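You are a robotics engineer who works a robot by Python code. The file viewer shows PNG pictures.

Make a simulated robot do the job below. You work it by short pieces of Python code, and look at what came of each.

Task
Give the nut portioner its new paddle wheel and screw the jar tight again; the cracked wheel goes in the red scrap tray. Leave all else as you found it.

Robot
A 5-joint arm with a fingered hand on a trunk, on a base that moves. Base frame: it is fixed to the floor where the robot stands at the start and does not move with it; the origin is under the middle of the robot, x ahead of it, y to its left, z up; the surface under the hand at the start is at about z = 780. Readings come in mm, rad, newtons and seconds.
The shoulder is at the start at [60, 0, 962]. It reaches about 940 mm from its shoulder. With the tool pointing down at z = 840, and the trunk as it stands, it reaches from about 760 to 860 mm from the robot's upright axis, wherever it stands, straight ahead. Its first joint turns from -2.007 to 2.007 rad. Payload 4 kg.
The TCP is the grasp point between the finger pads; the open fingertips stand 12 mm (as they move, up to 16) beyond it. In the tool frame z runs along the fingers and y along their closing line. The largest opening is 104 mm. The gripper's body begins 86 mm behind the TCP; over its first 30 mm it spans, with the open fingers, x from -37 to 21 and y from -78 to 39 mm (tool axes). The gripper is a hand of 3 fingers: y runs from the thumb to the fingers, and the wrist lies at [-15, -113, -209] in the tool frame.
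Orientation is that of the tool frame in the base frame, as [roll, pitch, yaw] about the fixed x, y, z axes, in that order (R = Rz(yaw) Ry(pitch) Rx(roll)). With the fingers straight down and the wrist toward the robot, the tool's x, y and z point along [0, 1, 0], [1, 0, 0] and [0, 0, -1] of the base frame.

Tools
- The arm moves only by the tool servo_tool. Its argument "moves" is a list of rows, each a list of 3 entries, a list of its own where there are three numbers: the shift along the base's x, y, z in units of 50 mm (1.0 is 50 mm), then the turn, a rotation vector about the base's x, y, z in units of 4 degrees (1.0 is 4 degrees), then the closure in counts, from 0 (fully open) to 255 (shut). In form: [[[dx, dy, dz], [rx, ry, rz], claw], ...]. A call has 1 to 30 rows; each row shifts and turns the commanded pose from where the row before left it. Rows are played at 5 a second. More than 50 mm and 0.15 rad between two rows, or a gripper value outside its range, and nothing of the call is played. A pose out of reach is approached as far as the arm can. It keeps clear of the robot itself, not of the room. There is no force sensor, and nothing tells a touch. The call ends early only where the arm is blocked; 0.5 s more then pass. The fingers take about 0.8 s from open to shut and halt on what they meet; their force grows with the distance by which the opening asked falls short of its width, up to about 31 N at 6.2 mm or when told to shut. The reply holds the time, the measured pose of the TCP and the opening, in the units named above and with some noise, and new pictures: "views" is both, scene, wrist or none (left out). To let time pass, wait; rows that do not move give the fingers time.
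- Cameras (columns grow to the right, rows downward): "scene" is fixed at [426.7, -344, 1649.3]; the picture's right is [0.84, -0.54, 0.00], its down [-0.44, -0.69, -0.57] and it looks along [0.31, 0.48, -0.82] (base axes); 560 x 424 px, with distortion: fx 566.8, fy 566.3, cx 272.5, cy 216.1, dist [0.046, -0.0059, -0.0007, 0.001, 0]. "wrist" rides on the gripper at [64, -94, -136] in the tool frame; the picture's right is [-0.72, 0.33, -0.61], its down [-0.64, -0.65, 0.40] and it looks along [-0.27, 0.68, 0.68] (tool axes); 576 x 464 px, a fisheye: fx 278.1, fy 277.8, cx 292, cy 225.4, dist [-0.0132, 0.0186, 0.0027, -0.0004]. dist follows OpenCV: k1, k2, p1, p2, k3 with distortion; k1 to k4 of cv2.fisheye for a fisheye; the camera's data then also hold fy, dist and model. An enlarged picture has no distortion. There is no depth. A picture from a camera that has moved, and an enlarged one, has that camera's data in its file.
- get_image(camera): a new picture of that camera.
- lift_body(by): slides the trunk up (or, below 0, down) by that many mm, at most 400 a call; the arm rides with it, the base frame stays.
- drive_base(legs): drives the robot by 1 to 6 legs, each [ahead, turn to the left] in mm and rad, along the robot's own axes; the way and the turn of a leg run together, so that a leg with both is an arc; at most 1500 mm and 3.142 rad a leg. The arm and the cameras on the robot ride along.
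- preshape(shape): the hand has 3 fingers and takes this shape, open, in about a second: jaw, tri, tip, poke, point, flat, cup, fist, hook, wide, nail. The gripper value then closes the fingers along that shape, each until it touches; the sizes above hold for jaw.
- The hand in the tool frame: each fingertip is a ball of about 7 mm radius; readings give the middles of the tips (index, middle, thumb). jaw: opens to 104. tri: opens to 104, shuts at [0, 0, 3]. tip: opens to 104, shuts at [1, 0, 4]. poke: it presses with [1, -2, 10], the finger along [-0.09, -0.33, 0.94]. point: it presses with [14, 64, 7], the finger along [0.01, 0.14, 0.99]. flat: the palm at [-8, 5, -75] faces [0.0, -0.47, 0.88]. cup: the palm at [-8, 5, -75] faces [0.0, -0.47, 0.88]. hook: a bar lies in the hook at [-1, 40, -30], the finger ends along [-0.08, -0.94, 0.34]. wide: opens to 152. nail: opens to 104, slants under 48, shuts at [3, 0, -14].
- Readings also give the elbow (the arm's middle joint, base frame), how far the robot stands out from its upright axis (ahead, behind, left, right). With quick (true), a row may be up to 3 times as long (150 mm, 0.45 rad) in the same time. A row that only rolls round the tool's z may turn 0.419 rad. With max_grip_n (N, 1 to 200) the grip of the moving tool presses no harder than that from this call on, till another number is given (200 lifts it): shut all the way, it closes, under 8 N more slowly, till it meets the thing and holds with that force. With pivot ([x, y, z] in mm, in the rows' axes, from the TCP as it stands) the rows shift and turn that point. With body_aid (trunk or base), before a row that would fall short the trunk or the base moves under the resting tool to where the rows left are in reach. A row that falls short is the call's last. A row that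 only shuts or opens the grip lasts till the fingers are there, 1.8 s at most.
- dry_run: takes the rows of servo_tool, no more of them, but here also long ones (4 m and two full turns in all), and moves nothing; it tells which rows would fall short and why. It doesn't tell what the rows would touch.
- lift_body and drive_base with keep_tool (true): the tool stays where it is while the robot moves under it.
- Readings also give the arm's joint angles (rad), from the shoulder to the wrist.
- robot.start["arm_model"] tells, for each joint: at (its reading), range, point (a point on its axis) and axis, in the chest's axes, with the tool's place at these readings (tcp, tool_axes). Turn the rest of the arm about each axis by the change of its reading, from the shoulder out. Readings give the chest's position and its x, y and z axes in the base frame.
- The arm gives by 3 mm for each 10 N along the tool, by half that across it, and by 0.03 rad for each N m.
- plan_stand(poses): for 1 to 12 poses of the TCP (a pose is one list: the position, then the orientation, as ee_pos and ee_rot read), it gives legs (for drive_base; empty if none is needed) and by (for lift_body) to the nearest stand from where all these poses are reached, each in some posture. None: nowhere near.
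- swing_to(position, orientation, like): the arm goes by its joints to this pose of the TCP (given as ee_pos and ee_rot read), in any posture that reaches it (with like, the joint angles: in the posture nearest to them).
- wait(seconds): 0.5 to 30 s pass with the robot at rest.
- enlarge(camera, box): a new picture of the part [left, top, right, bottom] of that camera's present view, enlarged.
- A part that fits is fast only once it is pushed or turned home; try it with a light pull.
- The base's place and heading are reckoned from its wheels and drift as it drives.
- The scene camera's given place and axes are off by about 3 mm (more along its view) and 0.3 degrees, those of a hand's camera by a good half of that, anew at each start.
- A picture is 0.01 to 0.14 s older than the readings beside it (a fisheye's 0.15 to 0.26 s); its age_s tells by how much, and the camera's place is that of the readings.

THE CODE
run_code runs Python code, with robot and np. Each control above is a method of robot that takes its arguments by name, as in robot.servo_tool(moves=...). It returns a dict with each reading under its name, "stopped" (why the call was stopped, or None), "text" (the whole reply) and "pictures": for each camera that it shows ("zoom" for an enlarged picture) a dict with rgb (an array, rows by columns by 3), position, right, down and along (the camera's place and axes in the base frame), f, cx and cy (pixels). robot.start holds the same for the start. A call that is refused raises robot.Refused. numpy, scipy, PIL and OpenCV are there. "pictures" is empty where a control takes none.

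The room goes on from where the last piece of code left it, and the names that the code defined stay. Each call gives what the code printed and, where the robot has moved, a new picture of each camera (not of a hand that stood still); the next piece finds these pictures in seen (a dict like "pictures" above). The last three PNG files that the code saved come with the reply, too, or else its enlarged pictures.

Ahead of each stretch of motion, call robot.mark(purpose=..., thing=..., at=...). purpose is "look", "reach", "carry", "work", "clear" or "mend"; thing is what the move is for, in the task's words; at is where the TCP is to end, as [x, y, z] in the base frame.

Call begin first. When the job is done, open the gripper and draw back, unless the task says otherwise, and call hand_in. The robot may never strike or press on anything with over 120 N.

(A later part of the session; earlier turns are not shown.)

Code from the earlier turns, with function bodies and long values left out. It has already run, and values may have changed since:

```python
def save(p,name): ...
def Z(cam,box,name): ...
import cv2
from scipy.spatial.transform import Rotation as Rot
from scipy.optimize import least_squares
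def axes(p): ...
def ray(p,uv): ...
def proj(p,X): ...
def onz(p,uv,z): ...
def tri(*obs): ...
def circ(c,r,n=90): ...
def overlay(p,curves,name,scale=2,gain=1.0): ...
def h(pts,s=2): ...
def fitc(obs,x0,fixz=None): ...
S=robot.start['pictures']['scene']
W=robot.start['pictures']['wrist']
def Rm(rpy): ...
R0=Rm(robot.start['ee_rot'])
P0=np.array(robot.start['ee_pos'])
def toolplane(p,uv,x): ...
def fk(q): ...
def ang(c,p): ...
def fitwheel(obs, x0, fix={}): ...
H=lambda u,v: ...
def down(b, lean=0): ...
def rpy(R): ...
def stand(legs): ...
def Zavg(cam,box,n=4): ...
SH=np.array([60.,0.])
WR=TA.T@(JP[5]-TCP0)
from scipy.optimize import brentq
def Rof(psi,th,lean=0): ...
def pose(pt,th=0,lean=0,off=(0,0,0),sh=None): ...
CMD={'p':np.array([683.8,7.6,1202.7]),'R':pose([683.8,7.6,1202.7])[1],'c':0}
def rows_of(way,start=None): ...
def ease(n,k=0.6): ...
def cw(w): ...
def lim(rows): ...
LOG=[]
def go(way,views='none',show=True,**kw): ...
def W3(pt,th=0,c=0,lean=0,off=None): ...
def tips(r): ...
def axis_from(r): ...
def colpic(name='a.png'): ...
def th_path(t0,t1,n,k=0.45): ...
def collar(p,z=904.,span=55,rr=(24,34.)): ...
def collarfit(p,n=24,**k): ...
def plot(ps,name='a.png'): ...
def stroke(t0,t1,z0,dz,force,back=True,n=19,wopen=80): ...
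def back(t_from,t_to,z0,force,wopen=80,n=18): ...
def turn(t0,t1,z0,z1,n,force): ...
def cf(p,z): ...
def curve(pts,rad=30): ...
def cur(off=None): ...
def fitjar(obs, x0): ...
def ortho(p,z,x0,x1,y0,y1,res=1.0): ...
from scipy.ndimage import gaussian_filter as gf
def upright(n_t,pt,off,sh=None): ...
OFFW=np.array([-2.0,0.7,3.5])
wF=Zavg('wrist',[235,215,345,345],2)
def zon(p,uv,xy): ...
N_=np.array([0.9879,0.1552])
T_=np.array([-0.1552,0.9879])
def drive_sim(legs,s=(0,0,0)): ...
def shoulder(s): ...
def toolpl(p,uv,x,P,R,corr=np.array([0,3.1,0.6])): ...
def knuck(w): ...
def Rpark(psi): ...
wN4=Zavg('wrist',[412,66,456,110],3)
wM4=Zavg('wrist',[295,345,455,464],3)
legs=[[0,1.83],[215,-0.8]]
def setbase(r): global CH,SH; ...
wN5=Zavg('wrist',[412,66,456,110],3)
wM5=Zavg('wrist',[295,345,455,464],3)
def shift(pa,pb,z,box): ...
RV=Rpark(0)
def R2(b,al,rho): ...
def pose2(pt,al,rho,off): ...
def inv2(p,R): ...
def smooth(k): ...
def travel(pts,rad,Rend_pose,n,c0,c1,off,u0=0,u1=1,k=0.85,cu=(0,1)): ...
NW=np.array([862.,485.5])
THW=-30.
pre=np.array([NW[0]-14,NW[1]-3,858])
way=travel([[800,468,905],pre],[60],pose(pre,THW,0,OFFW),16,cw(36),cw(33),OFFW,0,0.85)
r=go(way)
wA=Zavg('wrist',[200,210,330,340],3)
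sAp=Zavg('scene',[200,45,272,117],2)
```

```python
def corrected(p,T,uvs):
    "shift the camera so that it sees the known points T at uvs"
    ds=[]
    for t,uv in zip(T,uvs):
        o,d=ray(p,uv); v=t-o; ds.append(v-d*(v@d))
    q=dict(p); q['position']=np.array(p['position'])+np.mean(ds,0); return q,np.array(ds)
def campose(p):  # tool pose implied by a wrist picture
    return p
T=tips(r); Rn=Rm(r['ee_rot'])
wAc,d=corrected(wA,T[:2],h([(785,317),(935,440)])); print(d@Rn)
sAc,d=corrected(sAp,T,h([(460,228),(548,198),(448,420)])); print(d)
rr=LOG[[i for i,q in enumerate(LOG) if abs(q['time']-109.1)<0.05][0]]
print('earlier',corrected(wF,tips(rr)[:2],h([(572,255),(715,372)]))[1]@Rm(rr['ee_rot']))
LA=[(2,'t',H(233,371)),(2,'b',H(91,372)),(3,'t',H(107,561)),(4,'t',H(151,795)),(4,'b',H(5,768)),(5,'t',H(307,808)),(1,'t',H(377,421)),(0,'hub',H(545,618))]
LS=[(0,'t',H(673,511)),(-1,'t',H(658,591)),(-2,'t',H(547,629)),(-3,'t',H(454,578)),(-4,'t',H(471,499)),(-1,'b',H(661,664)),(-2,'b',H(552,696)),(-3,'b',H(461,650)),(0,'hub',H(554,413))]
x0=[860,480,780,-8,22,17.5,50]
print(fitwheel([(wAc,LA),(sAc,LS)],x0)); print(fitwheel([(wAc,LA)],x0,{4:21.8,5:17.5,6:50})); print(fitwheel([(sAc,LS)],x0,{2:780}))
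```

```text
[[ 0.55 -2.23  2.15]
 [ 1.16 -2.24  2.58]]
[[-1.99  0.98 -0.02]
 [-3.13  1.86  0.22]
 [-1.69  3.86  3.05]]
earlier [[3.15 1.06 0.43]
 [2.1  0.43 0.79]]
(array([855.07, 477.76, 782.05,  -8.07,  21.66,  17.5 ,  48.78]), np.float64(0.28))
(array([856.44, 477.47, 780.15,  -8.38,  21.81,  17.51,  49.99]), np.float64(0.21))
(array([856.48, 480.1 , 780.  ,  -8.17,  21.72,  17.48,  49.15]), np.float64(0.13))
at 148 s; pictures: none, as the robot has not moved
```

```python
rd=[q for q in LOG if 'pictures' in q and 'wrist' in q['pictures']]
CAMP=R0.T@(np.array(W['position'])-P0); CAMA=axes(W)@R0; print(CAMP,CAMA,len(rd))
def toolpose(p):
    R=axes(p).T@CAMA; return np.array(p['position'])-R@CAMP,R
def now(n=2):
    p=Zavg('wrist',[200,200,300,300],n); return toolpose(p)
P_,R_=toolpose(wA); print(P_,r['ee_pos'],CMD['p'],np.degrees(Rot.from_matrix(R_@CMD['R'].T).as_rotvec())); print(now(1)[0],now(1)[0])
T=P_+np.array(r['fingertips'])@R_.T
wAc,d=corrected(wA,T[:2],h([(785,317),(935,440)])); print(d@R_)
P1,R1=toolpose(wF);print('earlier',corrected(wF,(P1+np.array(rr['fingertips'])@R1.T)[:2],h([(572,255),(715,372)]))[1]@R1)
sAc,d=corrected(sAp,T,h([(460,228),(548,198),(448,420)])); print(d)
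print(fitwheel([(wAc,LA),(sAc,LS)],x0)); print(fitwheel([(wAc,LA)],x0,{4:21.8,5:17.5,6:50})); print(fitwheel([(sAc,LS)],x0,{2:780}))
```

```text
[  65.22  -96.27 -136.04] [[-0.72  0.32 -0.61]
 [-0.64 -0.65  0.41]
 [-0.27  0.68  0.68]] 0
[844.2  485.71 860.3 ] [841.4, 483.5, 860.0] [844.86 484.17 860.03] [-0.21  0.08  0.  ]
[844.2  485.71 860.3 ] [844.2  485.71 860.3 ]
[[ 0.51 -0.32  0.5 ]
 [ 1.33 -0.27  0.98]]
earlier [[ 1.33  0.89 -0.22]
 [ 0.5   0.24  0.06]]
[[ 0.02  1.6   1.72]
 [-1.16  2.48  1.98]
 [ 0.36  4.6   4.84]]
(array([857.67, 479.83, 782.05,  -7.92,  21.79,  17.49,  48.98]), np.float64(0.46))
(array([857.  , 479.52, 781.53,  -8.38,  21.81,  17.51,  49.99]), np.float64(0.21))
(array([859.37, 482.42, 780.  ,  -8.17,  21.76,  17.52,  49.25]), np.float64(0.13))
at 148 s; pictures: 226_zoom.png, 227_zoom.png
```

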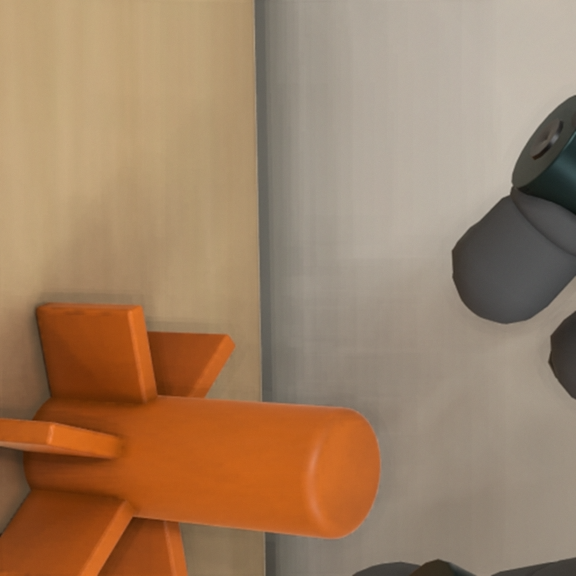

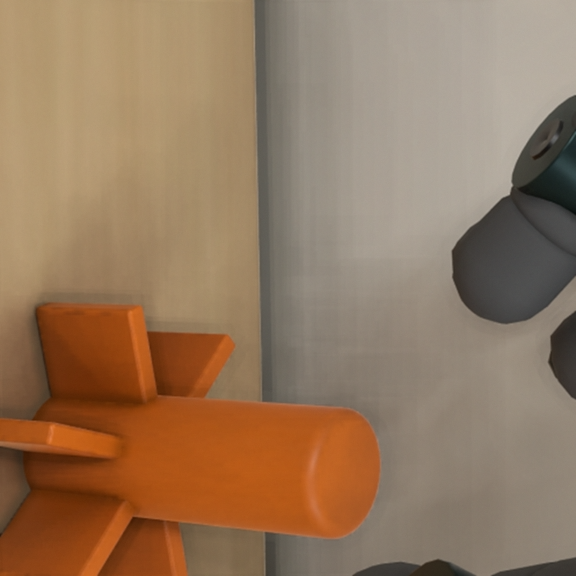

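```python
NW=np.array([858.2,478.6]); ZN=818.5
f,L=curve([cur(OFFW),[*NW,846],[*NW,ZN]],[7])
way=[W3(f(u),THW,cw(33),0,OFFW) for u in ease(8,0.7)]
print(robot.dry_run(moves=rows_of(way))['text'])
way+=[W3([*NW,ZN],THW,255,0,OFFW)]
r=go(way,max_grip_n=14); rN=r
wG1=Zavg('wrist',[215,220,335,340],3); sG1=Zavg('scene',[206,55,266,115],2)
overlay(wG1,[],'a.png');overlay(sG1,[],'b.png'); print(toolpose(wG1)[0],CMD['p'])
```

```text
every row is in reach
fingertips at the last pose, as now bent (base frame): [[868.0, 501.0, 814.0], [879.0, 492.0, 822.0], [840.0, 460.0, 817.0]]
t 151.4 stop None pos [853.9, 481.4, 819.5] dp [-1.18  1.11 -1.03] dr [-0.26 -0.04  0.29] w 7.4 [[6.2, 9.3, 4.3], [-12.0, 11.0, 4.7], [0.3, -14.1, 3.0]] q [0.733, 1.162, 0.0, 0.665, 0.0, 0.51, -0.768] chest [31.6, 207.2, 961.3]
[854.75 484.06 820.85] [855.08 480.29 820.53]
at 151 s; pictures: scene, wrist, a.png, b.png
```

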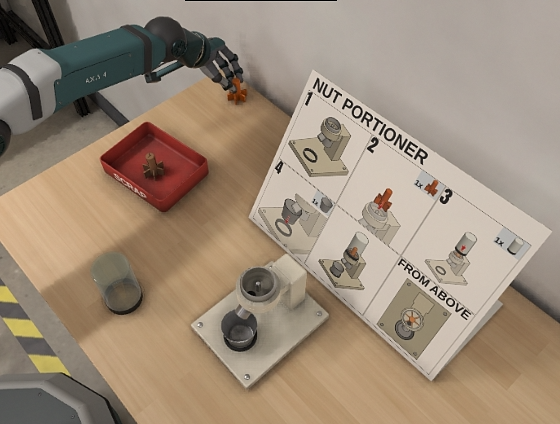

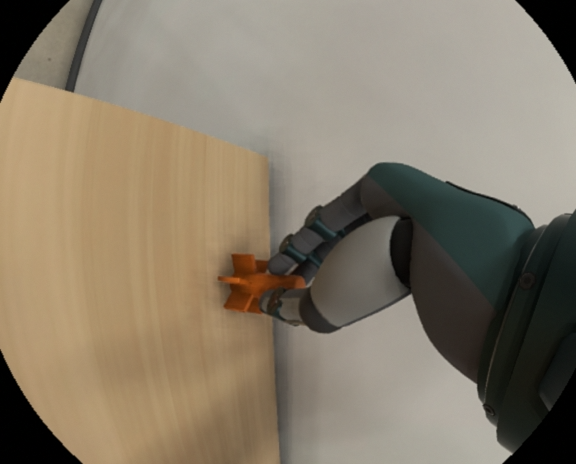

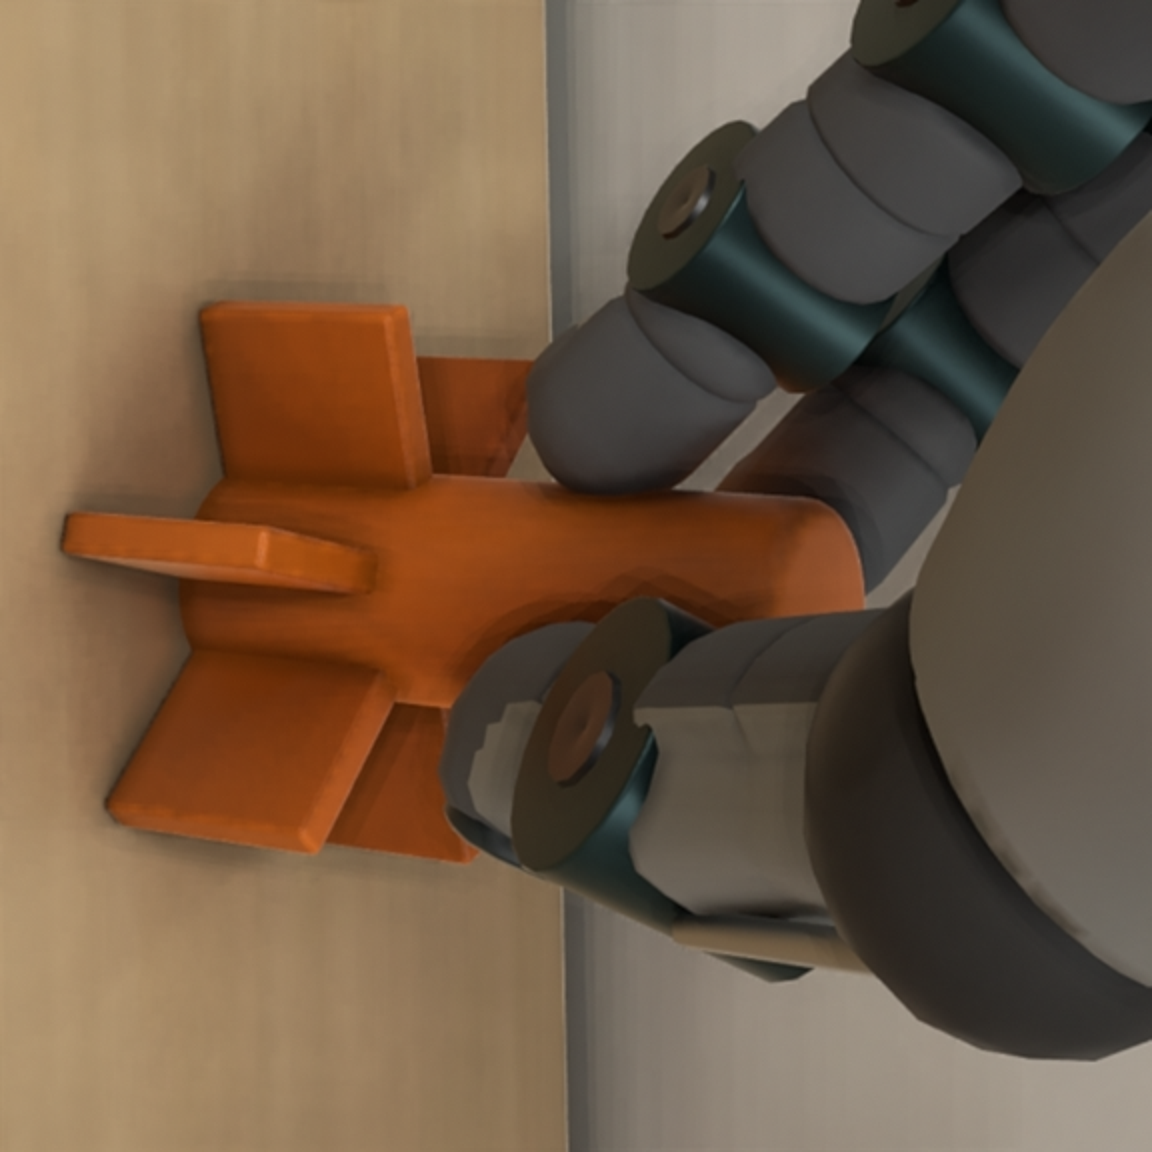

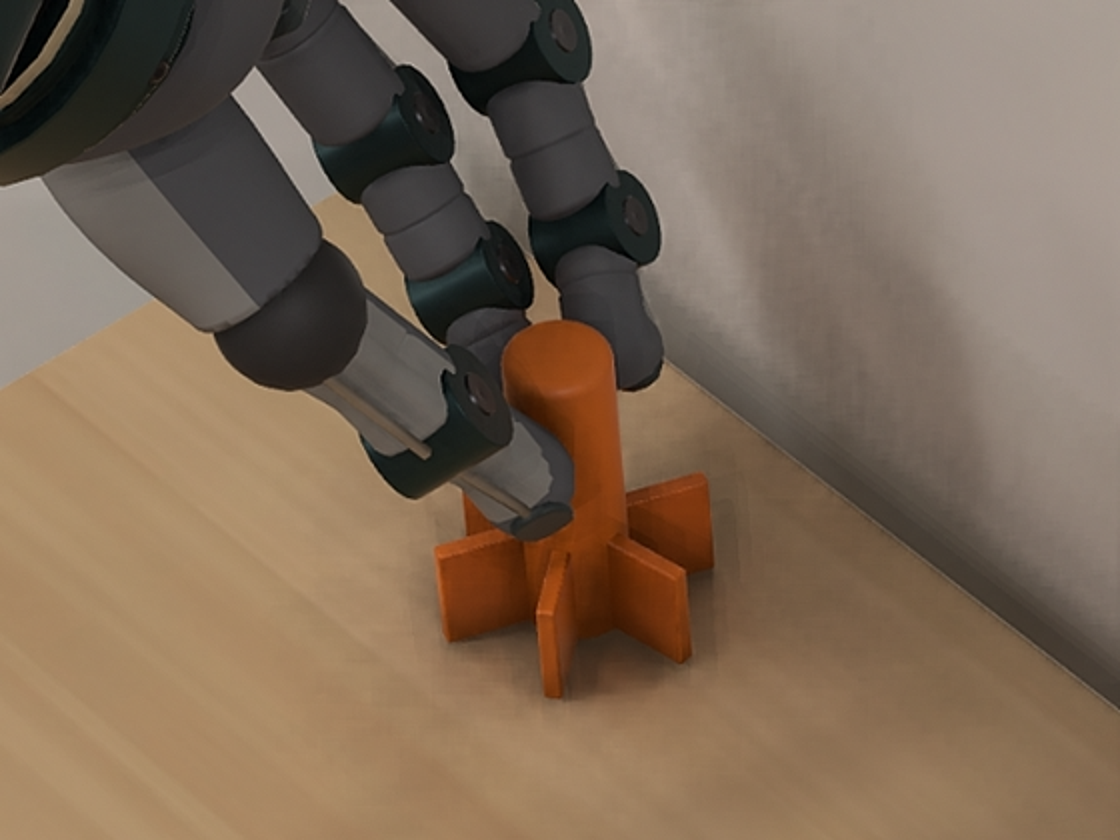

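```python
robot.mark(purpose='carry',thing='new paddle wheel',at=[621,3,938])
PK=np.array([548.,92.,995.]); Rp=Rpark(47)
st=cur(OFFW)
way=travel([st+[-6,-1,60],[690,410,940],[590,260,985],PK],[25,80,80],(PK-Rp@OFFW,Rp),23,255,255,OFFW,0.08,1.0)
r=go(way)
wG2=Zavg('wrist',[215,220,335,340],3); 
uv=proj(S,PK)[0]; sG2=Zavg('scene',[int(uv[0])-36,int(uv[1])-30,int(uv[0])+36,int(uv[1])+42],2)
overlay(wG2,[],'a.png');overlay(sG2,[],'b.png'); print(toolpose(wG2)[0],CMD['p'])
```

```text
L 594 [46.24 43.81] [ 0.   62.93] (np.float64(38.153507936434856), np.float64(0.07309797893115713)) every row is in reach
fingertips at the last pose, as now bent (base frame): [[546.0, 102.0, 989.0], [559.0, 92.0, 987.0], [539.0, 85.0, 1004.0]]
t 156.5 stop None pos [548.9, 97.2, 998.3] dp [1.31 2.7  0.08] dr [0.   0.07 0.17] w 5.6 [[5.9, 7.5, 4.4], [-12.4, 11.2, 4.7], [0.2, -13.6, 2.3]] q [1.299, 0.463, 0.0, 1.257, 0.0, 1.424, -1.096] chest [31.5, 207.3, 961.3]
[550.32  99.04 998.39] [547.59  94.5  998.22]
at 156 s; pictures: scene, wrist, a.png, b.png
```

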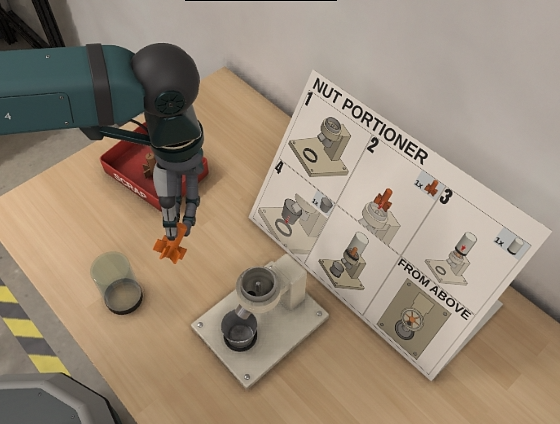

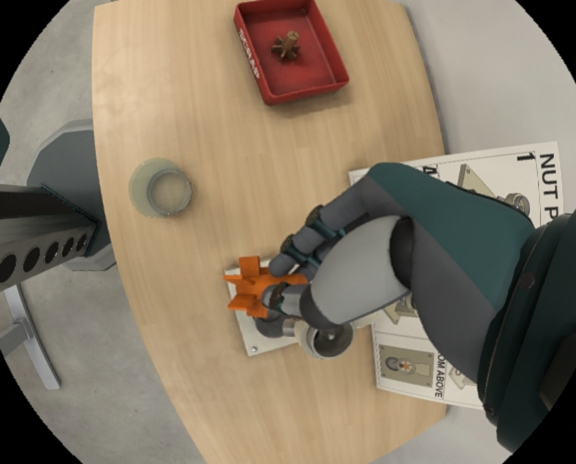

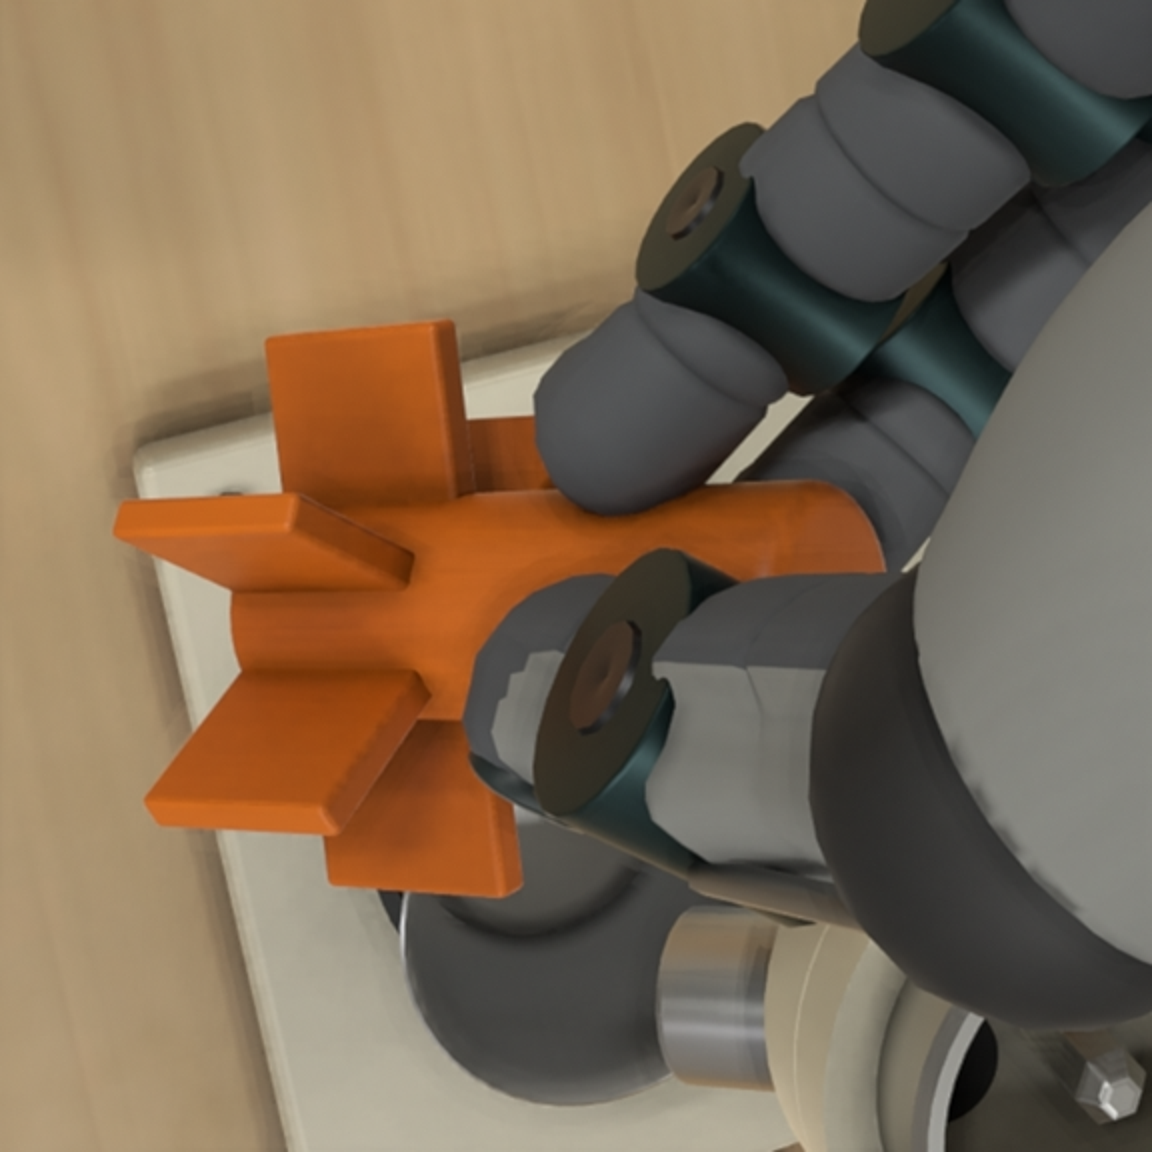

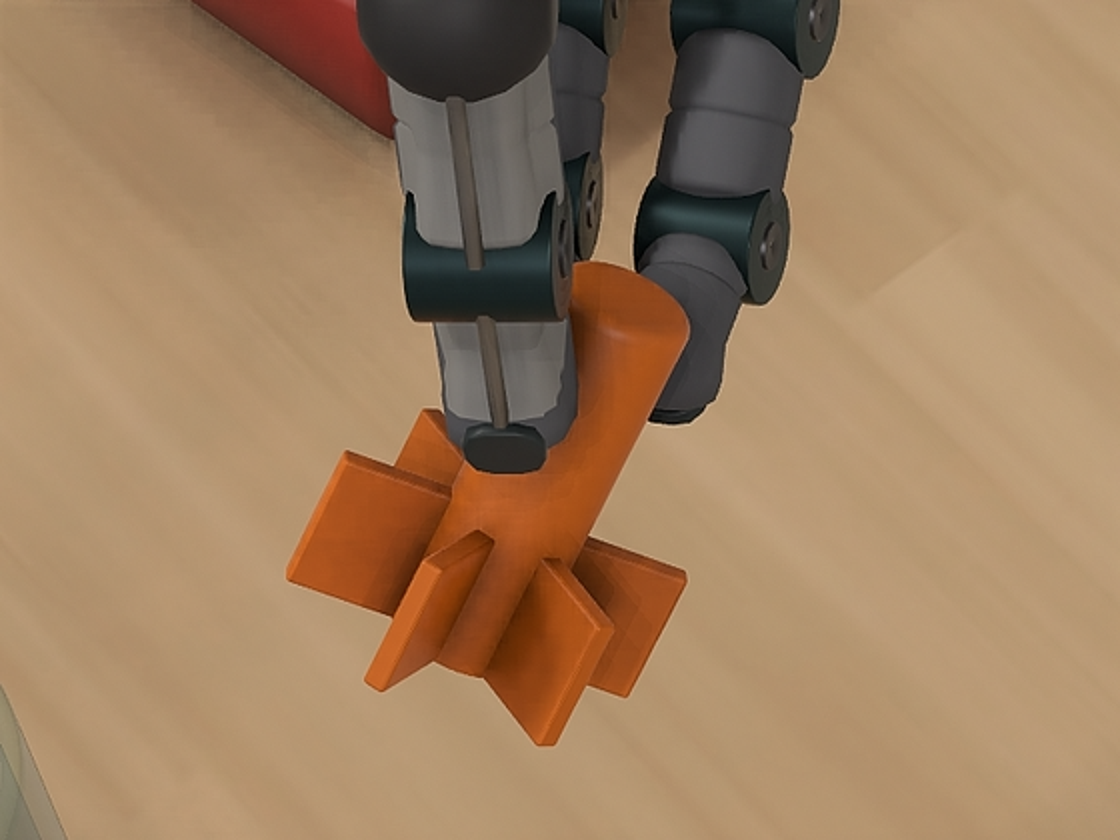

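```python
def wpt(k,l,R=21.8,hv=17.5,Hh=49.7):
    if l=='hub': return np.array([0,0,Hh])
    a=np.radians(60*k); return np.array([R*np.cos(a),R*np.sin(a),hv if l=='t' else 0.2])
def fit6(obs,p0,Rw0,free_shift=()):
    n=len(free_shift)
    def res(x):
        Rw=Rot.from_rotvec(x[3:6]).as_matrix()@Rw0;o=[]
        for i,(p,L) in enumerate(obs):
            sft=x[6+3*free_shift.index(i):9+3*free_shift.index(i)] if i in free_shift else 0
            for k,l,uv in L:
                O,d=ray(p,uv); o+=list(np.cross(x[:3]+Rw@wpt(k,l)-O-sft,d))
        return np.r_[o,0.05*x[6:]]
    s=least_squares(res,np.r_[p0,0,0,0,np.zeros(3*n)]);x=s.x
    return x[:3],Rot.from_rotvec(x[3:6]).as_matrix()@Rw0,round(float(np.sqrt(np.mean(s.fun**2))),2),x[6:]
def wheelcurves(p,Rw):
    pts=[]
    for k in range(6):
        a,b=wpt(k,'t'),wpt(k,'b'); pts+=[p+Rw@(a+(b-a)*t) for t in np.linspace(0,1,8)]+[p+Rw@(a*[t,t,1]) for t in np.linspace(0.4,1,6)]
    return [np.array(pts),p+circ([0,0,49.7],8.7,30)@Rw.T]
Pg,Rg=toolpose(wG1)
L1=[(2,'t',H(397,307)),(2,'b',H(203,310)),(3,'t',H(263,548)),(3,'b',H(64,535)),(4,'t',H(311,843)),(4,'b',H(110,811))]
L1s=[(0,'t',H(704,477)),(-1,'t',H(683,571)),(-2,'t',H(547,614)),(-3,'t',H(438,548)),(-1,'b',H(686,658)),(-2,'b',H(553,695)),(-3,'b',H(447,638)),(0,'hub',H(558,357))]
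p1,Rw1,e,sf=fit6([(wG1,L1),(sG1,L1s)],[858,480,781],Rot.from_euler('z',-8,degrees=True).as_matrix(),(1,))
print('at grip',p1,Rot.from_matrix(Rw1).as_euler('xyz',degrees=True),e,sf,'in tool',Rg.T@(p1-Pg),Rg.T@Rw1[:,2])
P2,R2_=toolpose(wG2)
L2=[(2,'t',H(445,323)),(2,'b',H(268,342)),(3,'t',H(296,511)),(3,'b',H(117,520)),(4,'t',H(334,821)),(4,'b',H(152,810)),(5,'t',H(512,890))]
L2s=[(2,'t',H(432,411)),(3,'t',H(346,455)),(3,'b',H(289,577)),(4,'t',H(433,566)),(4,'b',H(375,687)),(5,'t',H(606,623)),(5,'b',H(546,742)),(0,'t',H(685,576)),(0,'b',H(627,694))]
pi_,Ri=P2+R2_@Rg.T@(p1-Pg),R2_@Rg.T@Rw1
for obs,fs in (([(wG2,L2)],()),([(sG2,L2s)],()),([(wG2,L2),(sG2,L2s)],(1,))):
    p2,Rw2,e,sf=fit6(obs,pi_,Ri,fs)
    print(e,sf,'in tool',R2_.T@(p2-P2),R2_.T@Rw2[:,2],'change in wheel axes',np.degrees(Rot.from_matrix(Ri.T@Rw2).as_rotvec()))
wp_t,wR_t=R2_.T@(p2-P2),R2_.T@Rw2
overlay(wG2,wheelcurves(p2,Rw2),'a.png')
print('stand foot',[onz(seen['wrist'],uv,0)[:2].round(0) for uv in [(20,287),(60,385)]])
```

```text
at grip [855.16 477.73 782.91] [-0.64  0.25 -9.49] 0.24 [-4.43  0.28  4.41] in tool [15.34 -4.37 35.  ] [-0.5   0.01 -0.87]
0.13 [] in tool [ 9.3  -2.48 37.69] [-0.4   0.02 -0.92] change in wheel axes [-3.7  -5.47 -9.6 ]
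0.14 [] in tool [ 8.22 -3.8  43.67] [-0.36  0.   -0.93] change in wheel axes [-3.7  -8.   -9.87]
0.18 [3.01 4.09 3.41] in tool [ 8.77 -2.18 37.73] [-0.37  0.01 -0.93] change in wheel axes [-3.64 -7.52 -9.63]
stand foot [array([-484., -176.]), array([-405., -711.])]
at 156 s; pictures: a.png
```

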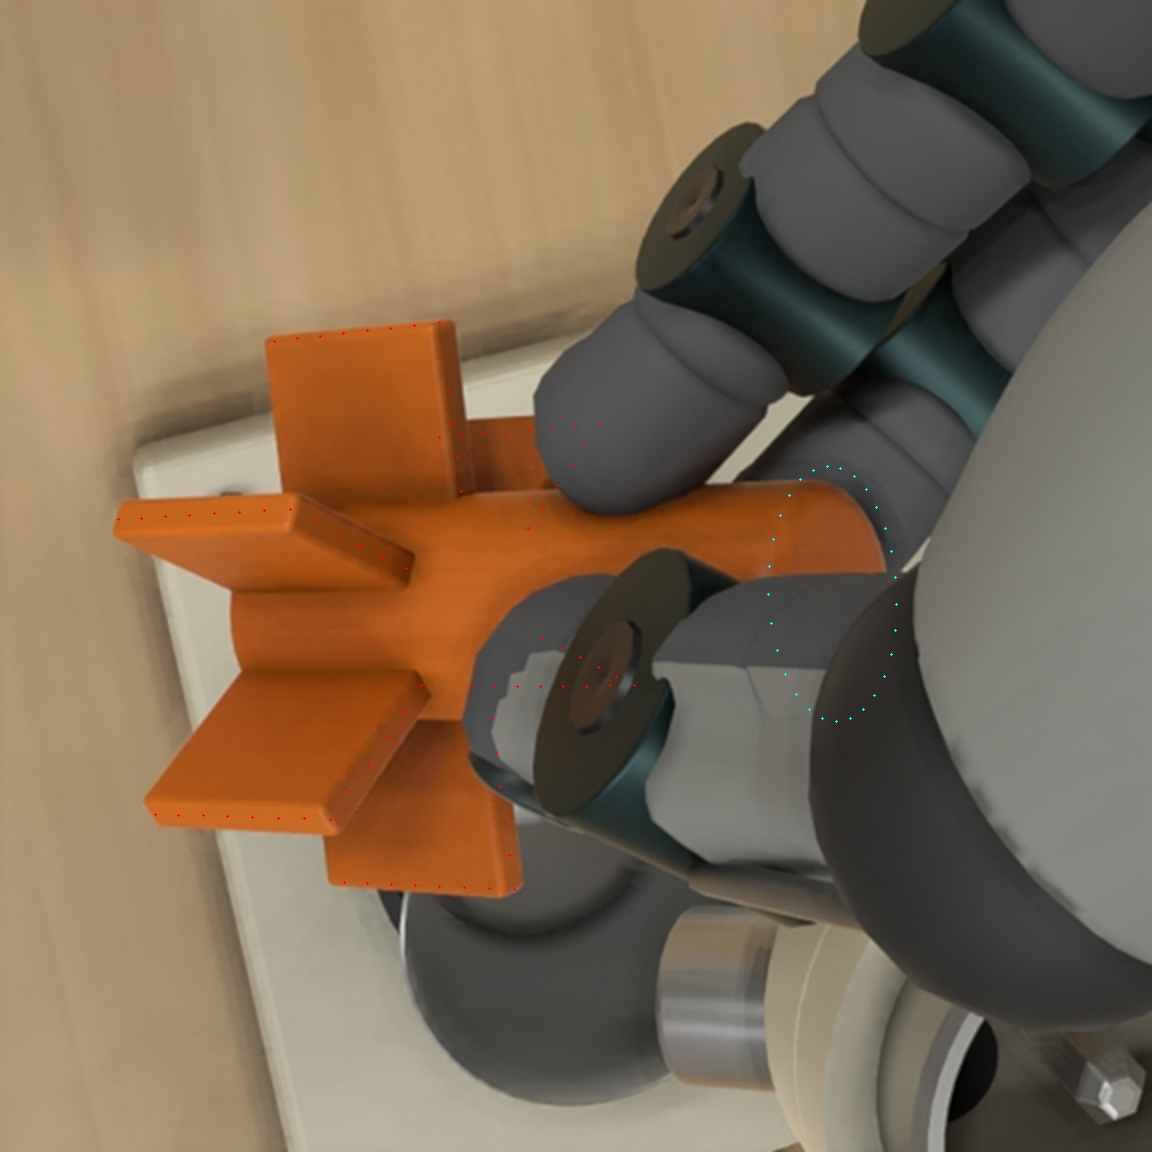

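```python
r=robot.wait(seconds=2); print(r['time'],r['ee_pos'],r['fingertips'])
wG3=Zavg('wrist',[215,220,335,340],3)
def track(pa,pb,L,half=16):
    A=np.array(pa['rgb'],np.float32);B=np.array(pb['rgb'],np.float32)
    fa=lambda I:gf(I[...,0]-I[...,2],1.0).astype(np.float32)
    A,B=fa(A),fa(B);out=[]
    for k,l,(u,v) in L:
        t=cv2.getRectSubPix(A,(2*half+1,2*half+1),(float(u),float(v)));s=cv2.getRectSubPix(B,(2*half+81,2*half+81),(float(u),float(v)))
        m=cv2.matchTemplate(s,t,cv2.TM_CCOEFF_NORMED);j,i=np.unravel_index(m.argmax(),m.shape);out.append((k,l,(u+i-40,v+j-40)))
    return out
L3=track(wG2,wG3,L2); print([np.subtract(a[2],b[2]).tolist() for a,b in zip(L3,L2)])
overlay(wG3,[],'a.png')
```

```text
158.5 [549.0, 97.1, 998.4] [[5.9, 7.5, 4.4], [-12.4, 11.2, 4.7], [0.2, -13.6, 2.3]]
[[0.0, 0.0], [0.0, 0.0], [0.0, 0.0], [0.0, 0.0], [0.0, 0.0], [0.0, 0.0], [0.0, 0.0]]
at 158 s; pictures: scene, wrist, a.png
```

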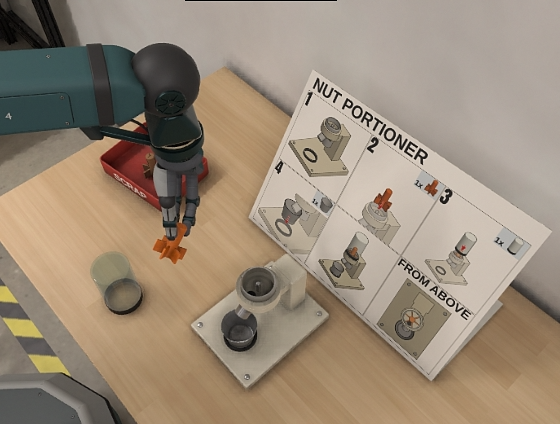

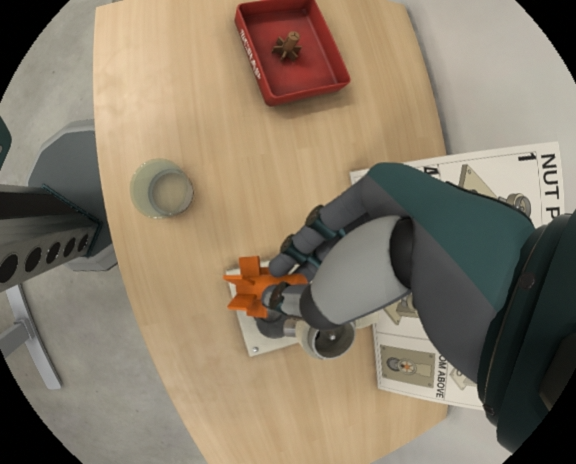

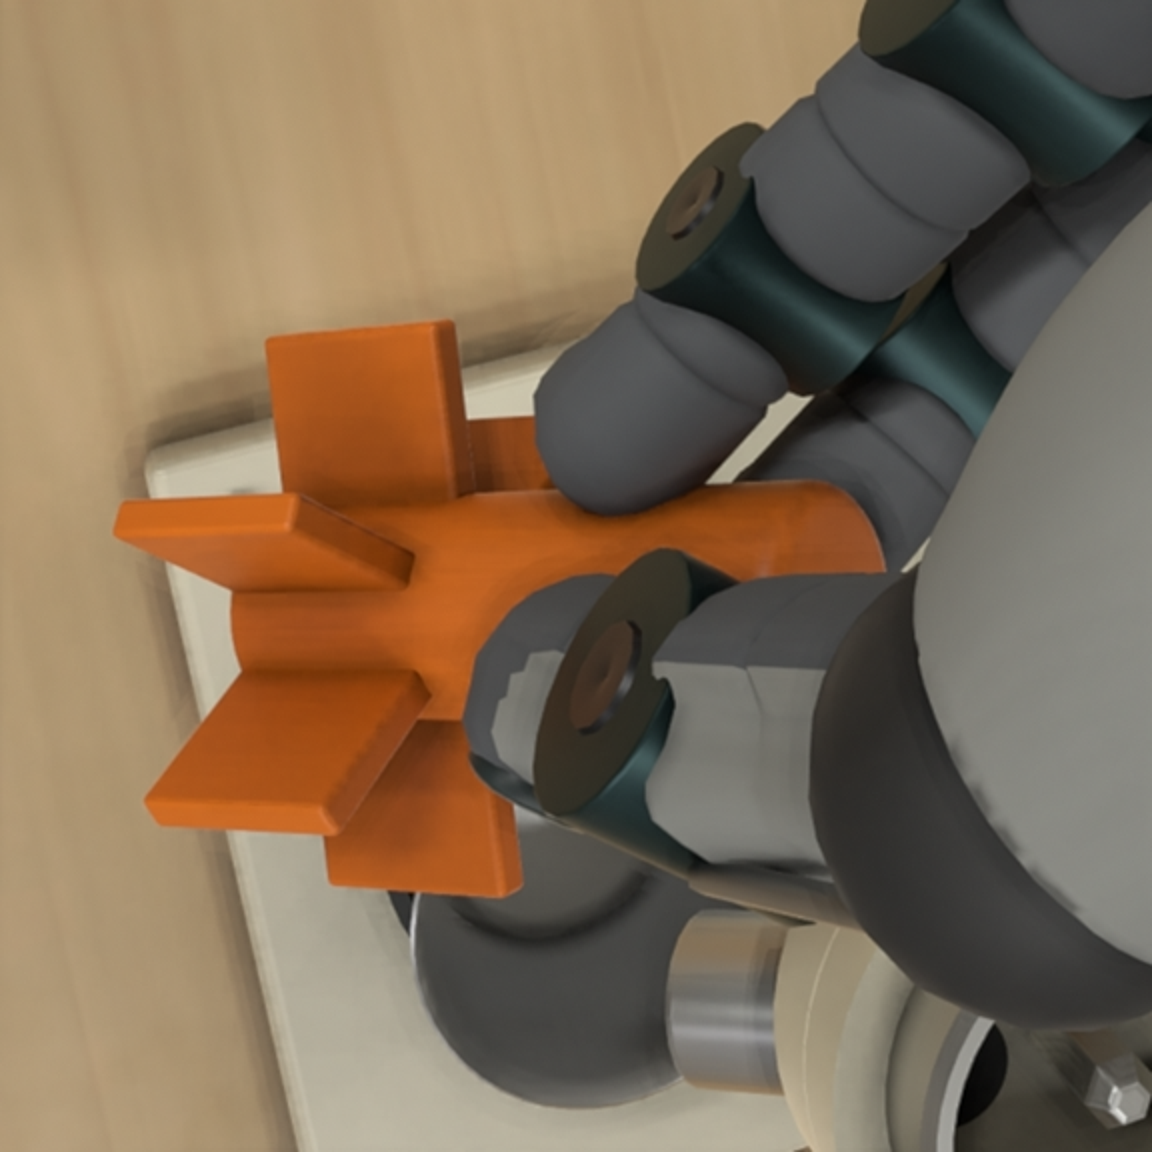

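```python
MC=np.array([622.,3.])
def wheel_at(sh,pt=None):
    pt=np.array([*MC,900.]) if pt is None else pt
    th,ln=upright(wR_t[:,2],pt,wp_t,sh); p,R,psi=pose(pt,th,ln,wp_t,sh); Rw=R@wR_t
    return th,ln,psi,np.degrees(np.arctan2(Rw[1,0],Rw[0,0]))%60,np.linalg.norm((p+R@WR)-[*sh,962])
print('here',np.round(wheel_at(SH),1))
for t in (-300,-250,-200,-150,350,400,450,500,550):
    sh=N_*(370.2-330)+T_*t; print(t,sh.round(0),np.round(wheel_at(sh),1))
s_now=(31.5,207.2,np.arctan2(0.8547,0.5191)); print(s_now)
```

```text
here [-21.7   0.4   2.6  53.  513.7]
-300 [  86. -290.] [-21.7   0.4  55.9  46.3 509.8]
-250 [  79. -241.] [-21.7   0.4  51.4  41.8 495.7]
-200 [  71. -191.] [-21.7   0.4  46.7  37.  485.3]
-150 [  63. -142.] [-21.7   0.4  41.8  32.2 478.7]
350 [-15. 352.] [-21.7   0.4  -1.7  48.6 619.3]
400 [-22. 401.] [-21.7   0.4  -4.8  45.6 649.7]
450 [-30. 451.] [-21.7   0.4  -7.6  42.8 682. ]
500 [-38. 500.] [-21.7   0.4 -10.1  40.3 716. ]
550 [-46. 550.] [-21.7   0.4 -12.5  37.9 751.6]
(31.5, 207.2, np.float64(1.024991682724414))
at 158 s; pictures: none, as the robot has not moved
```

```python
a=Z('wrist',[0,270,110,400],'a.png'); overlay(a,[np.array([[-445,-445,z] for z in range(0,1000,20)])],'a.png',scale=2,gain=1.3)
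b=Z('scene',[170,0,350,30],'b.png')
c_=Z('wrist',[0,100,130,290],'c.png')
```

```text
at 158 s; pictures: a.png, b.png, c.png
```

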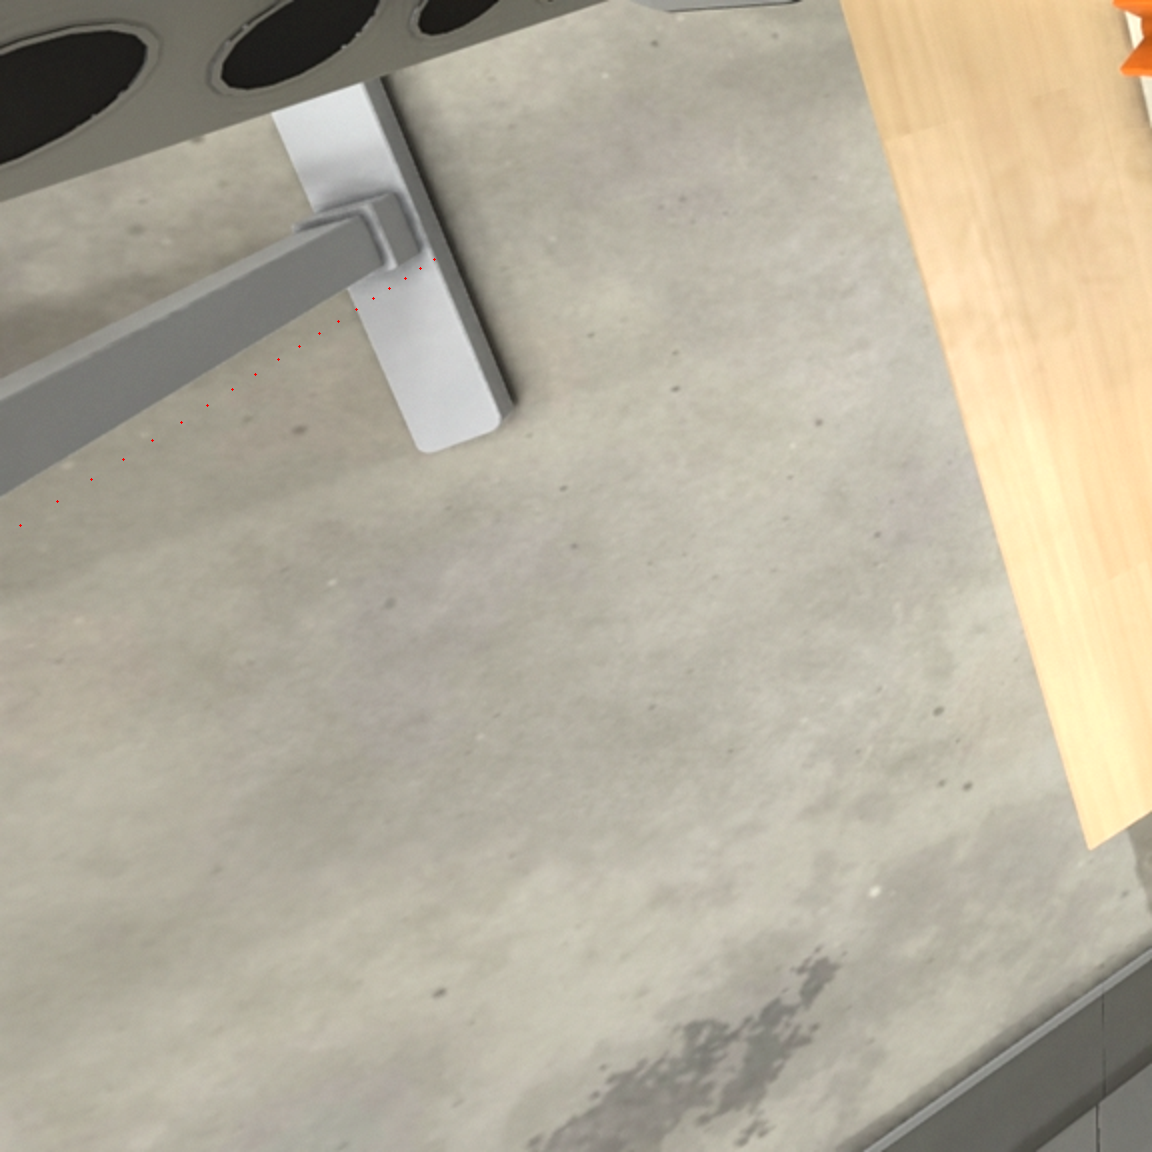

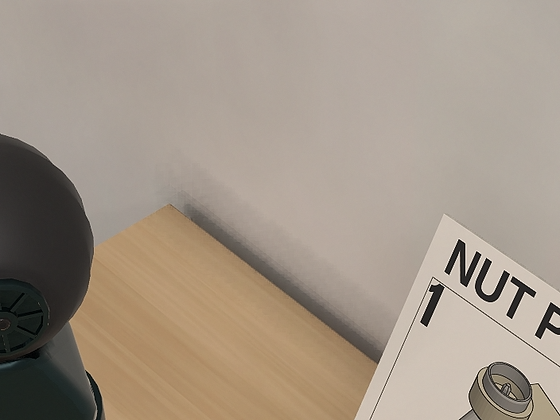

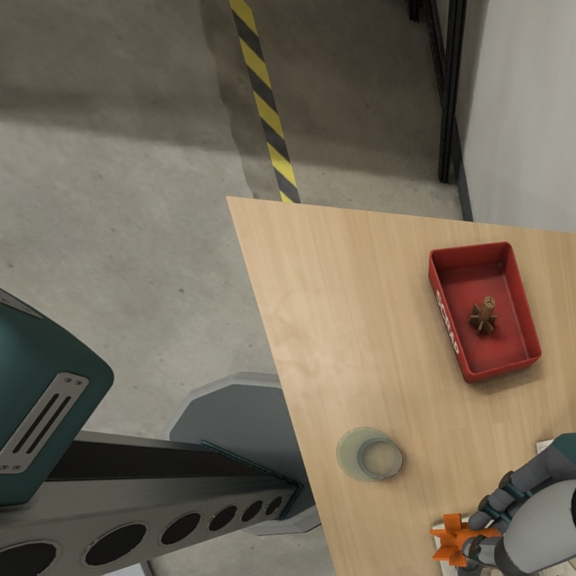

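```python
wr=CMD['p']+CMD['R']@WR
def evalp(legs,s=s_now):
    o=drive_sim(legs,s)
    clr=min(370.2-q[:2]@N_-max(296,326*abs(np.sin(q[2]-0.156))+40*abs(np.cos(q[2]-0.156))) for q in o[3:])
    j1=[np.degrees(q[2]-np.arctan2(*(wr[:2]-shoulder(q))[::-1])) for q in o]
    dist=max(np.linalg.norm(wr-[*shoulder(q),962]) for q in o)
    sh=shoulder(o[-1]); return dict(end=o[-1].round(2),sh=sh.round(0),clr=round(clr,1),j1=(round(min(j1)),round(max(j1))),reach=round(dist),yaw=round(wheel_at(sh)[3],1),jarj1=round(np.degrees(o[-1][2]-np.arctan2(*(np.array([452,165])-sh)[::-1]))))
for lg in ([[-70,-2.8],[400,0.9]],[[-70,-2.85],[405,0.95]],[[-80,-2.8],[405,0.92]],[[-80,-2.82],[410,0.95]]): print(lg,evalp(lg))
```

```text
[[-70, -2.8], [400, 0.9]] {'end': array([  79.72, -149.77,   -0.88]), 'sh': array([ 118., -196.]), 'clr': np.float64(14.5), 'j1': (-96, 71), 'reach': 669, 'yaw': np.float64(39.3), 'jarj1': -97}
[[-70, -2.85], [405, 0.95]] {'end': array([  72.13, -154.35,   -0.88]), 'sh': array([ 111., -200.]), 'clr': np.float64(15.0), 'j1': (-99, 71), 'reach': 671, 'yaw': np.float64(39.4), 'jarj1': -97}
[[-80, -2.8], [405, 0.92]] {'end': array([  77.99, -150.33,   -0.86]), 'sh': array([ 117., -196.]), 'clr': np.float64(15.6), 'j1': (-96, 71), 'reach': 676, 'yaw': np.float64(39.2), 'jarj1': -96}
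[[-80, -2.82], [410, 0.95]] {'end': array([  77.55, -154.18,   -0.85]), 'sh': array([ 117., -199.]), 'clr': np.float64(15.6), 'j1': (-97, 71), 'reach': 676, 'yaw': np.float64(39.5), 'jarj1': -96}
at 158 s; pictures: none, as the robot has not moved
```

```python
lg=[[-80,-2.82],[416,0.94]]; print(evalp(lg))
wM6=Zavg('wrist',[295,315,365,370],3); W6=robot.get_image(camera='wrist')['pictures']['wrist']
r=robot.drive_base(legs=lg,keep_tool=True); LOG.append(r); print(r['text']); setbase(r)
wG4=Zavg('wrist',[215,220,335,340],3); L4=track(wG2,wG4,L2); print([np.subtract(a[2],b[2]).tolist() for a,b in zip(L4,L2)])
wM7=Zavg('wrist',[295,315,365,370],3); print('neck shift',shift(wM6,wM7,920,(590,650,-30,30)))
print(np.round(wheel_at(SH),1)); print(robot.dry_run(moves=[[[0,0,0],[0,0,0],255]])['text'],CMD['p']+np.array(r['fingertips'])@CMD['R'].T)
overlay(wM7,[],'a.png',scale=1)
```

```text
{'end': array([  77.12, -160.57,   -0.86]), 'sh': array([ 116., -206.]), 'clr': np.float64(15.6), 'j1': (-97, 71), 'reach': 676, 'yaw': np.float64(40.2), 'jarj1': -97}
time: 190.3
ee_pos: [545.7, 87.4, 998.0]
ee_rot: [-2.496, 0.0, 2.366]
grip_width: 7.6
shape: jaw
fingertips: [[6.0, 6.6, 3.0], [-12.2, 10.4, 3.6], [0.2, -13.6, 2.3]]
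joint angles: [-1.496, 0.642, 0.0, 0.969, 0.0, 1.531, -0.239]
elbow: [277.7, -83.0, 1208.9]
trunk travel left (down, up): [-475.0, 515.0]
robot x, y, heading: [46.7, -167.9, -0.937]
stands out: [286.0, 286.0, 639.0, 326.0]
chest position: [45.0, -161.1, 962.7]
chest axes: [[0.5914, -0.8064, 0.0], [0.8064, 0.5914, -0.0003], [0.0003, 0.0001, 1.0]]
cut short: leg 1
shoulder [  80.48 -209.48]
[[5.0, 2.0], [9.0, 2.0], [5.0, 0.0], [6.0, 0.0], [7.0, 0.0], [6.0, -1.0], [5.0, 2.0]]
neck shift (array([ -4.87, -12.26]), 0.58)
[-21.7   0.4  48.7  39.1 482.7]
every row is in reach
fingertips at the last pose, as now bent (base frame): [[543.0, 95.0, 992.0], [557.0, 83.0, 989.0], [536.0, 79.0, 1004.0]] [[ 545.57  101.12  991.85]
 [ 560.7    90.67  989.08]
 [ 539.09   85.68 1004.56]]
at 190 s; pictures: scene, wrist, a.png
```

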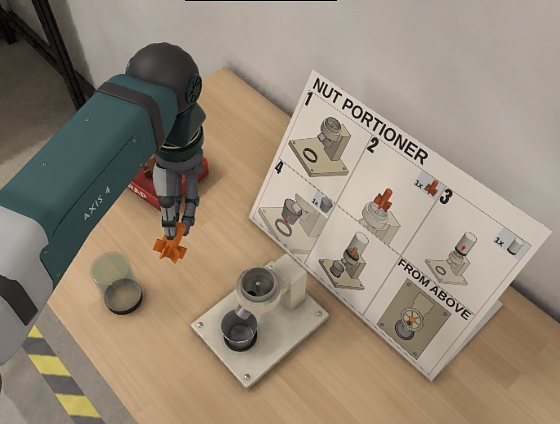

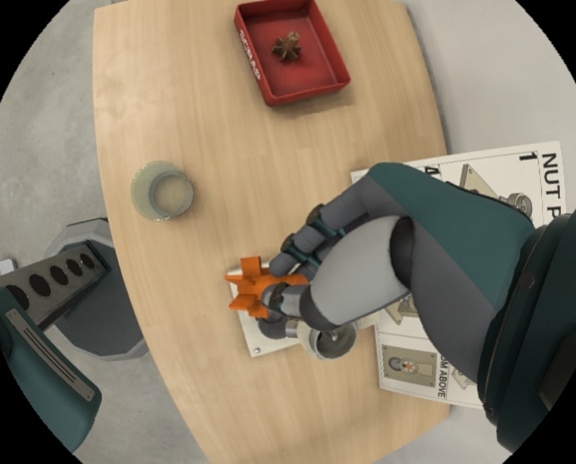

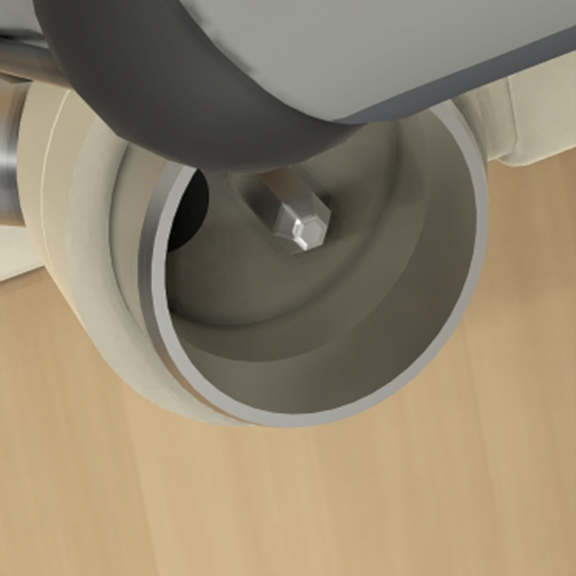

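```python
print(r['stopped'])
CMD['p']=np.array([545.0,87.6,998.0]); CMD['R']=Rpark(np.degrees(2.366)-90)
print(CMD['p']+np.array(r['fingertips'])@CMD['R'].T)
P4,R4=toolpose(wG4); print('cam tool pose',P4,np.degrees(Rot.from_matrix(R4@CMD['R'].T).as_rotvec()))
uv=proj(S,PK)[0]; sG4=Zavg('scene',[int(uv[0])-36,int(uv[1])-30,int(uv[0])+36,int(uv[1])+42],2); L4s=track(sG2,sG4,L2s)
p4,Rw4,e,sf=fit6([(wG4,L4),(sG4,L4s)],P4+R4@wp_t,R4@wR_t,(1,)); print(e,sf,R4.T@(p4-P4),R4.T@Rw4[:,2],np.degrees(Rot.from_matrix((R4@wR_t).T@Rw4).as_rotvec()))
p4,Rw4,e,sf=fit6([(wG4,L4)],P4+R4@wp_t,R4@wR_t); print(e,R4.T@(p4-P4),R4.T@Rw4[:,2],np.degrees(Rot.from_matrix((R4@wR_t).T@Rw4).as_rotvec()))
nk=fitc([(wM7,[(165,280),(295,413),(476,215),(200,372),(420,355),(445,112),(190,180)])],[617,-7,920,23.6],fixz=921); print(nk, onz(wM7,(311,233),917))
wp_t=R4.T@(p4-P4)
MC=nk[0][:2]+(CMD['p']-P4)[:2]; print(MC)
tgt=np.array([*MC,938.]); thI,lnI=upright(wR_t[:,2],tgt,wp_t); print(thI,lnI)
st=cur(wp_t)
way=travel([[MC[0]-12,MC[1]+14,962],tgt],[25],pose(tgt,thI,lnI,wp_t),12,255,255,wp_t,0,0.9)
```

```text
None
[[ 543.14   94.28  991.63]
 [ 558.01   83.44  988.87]
 [ 536.28   79.   1004.35]]
cam tool pose [546.19  88.9  998.05] [-0.15  0.13  0.21]
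0.31 [-0.32 -6.83  3.22] [ 7.23 -1.41 37.7 ] [-0.33 -0.01 -0.94] [-0.12 -2.52 -0.18]
0.15 [ 8.05 -1.83 37.92] [-0.39  0.02 -0.92] [-0.12  1.18 -0.61]
(array([620.1, -11.6, 921. ,  24.1]), 0.29) [619.86 -12.1  917.  ]
[618.91 -12.9 ]
-21.736173751492668 0.38439139916553816
L 140 [ 0.   13.62] [42.46 33.28] (np.float64(14.89041953386733), np.float64(0.13114345470857441)) every row is in reach
fingertips at the last pose, as now bent (base frame): [[616.0, 1.0, 972.0], [631.0, -9.0, 977.0], [607.0, -18.0, 974.0]]
at 190 s; pictures: scene, wrist, 265_zoom.png, 266_zoom.png
```

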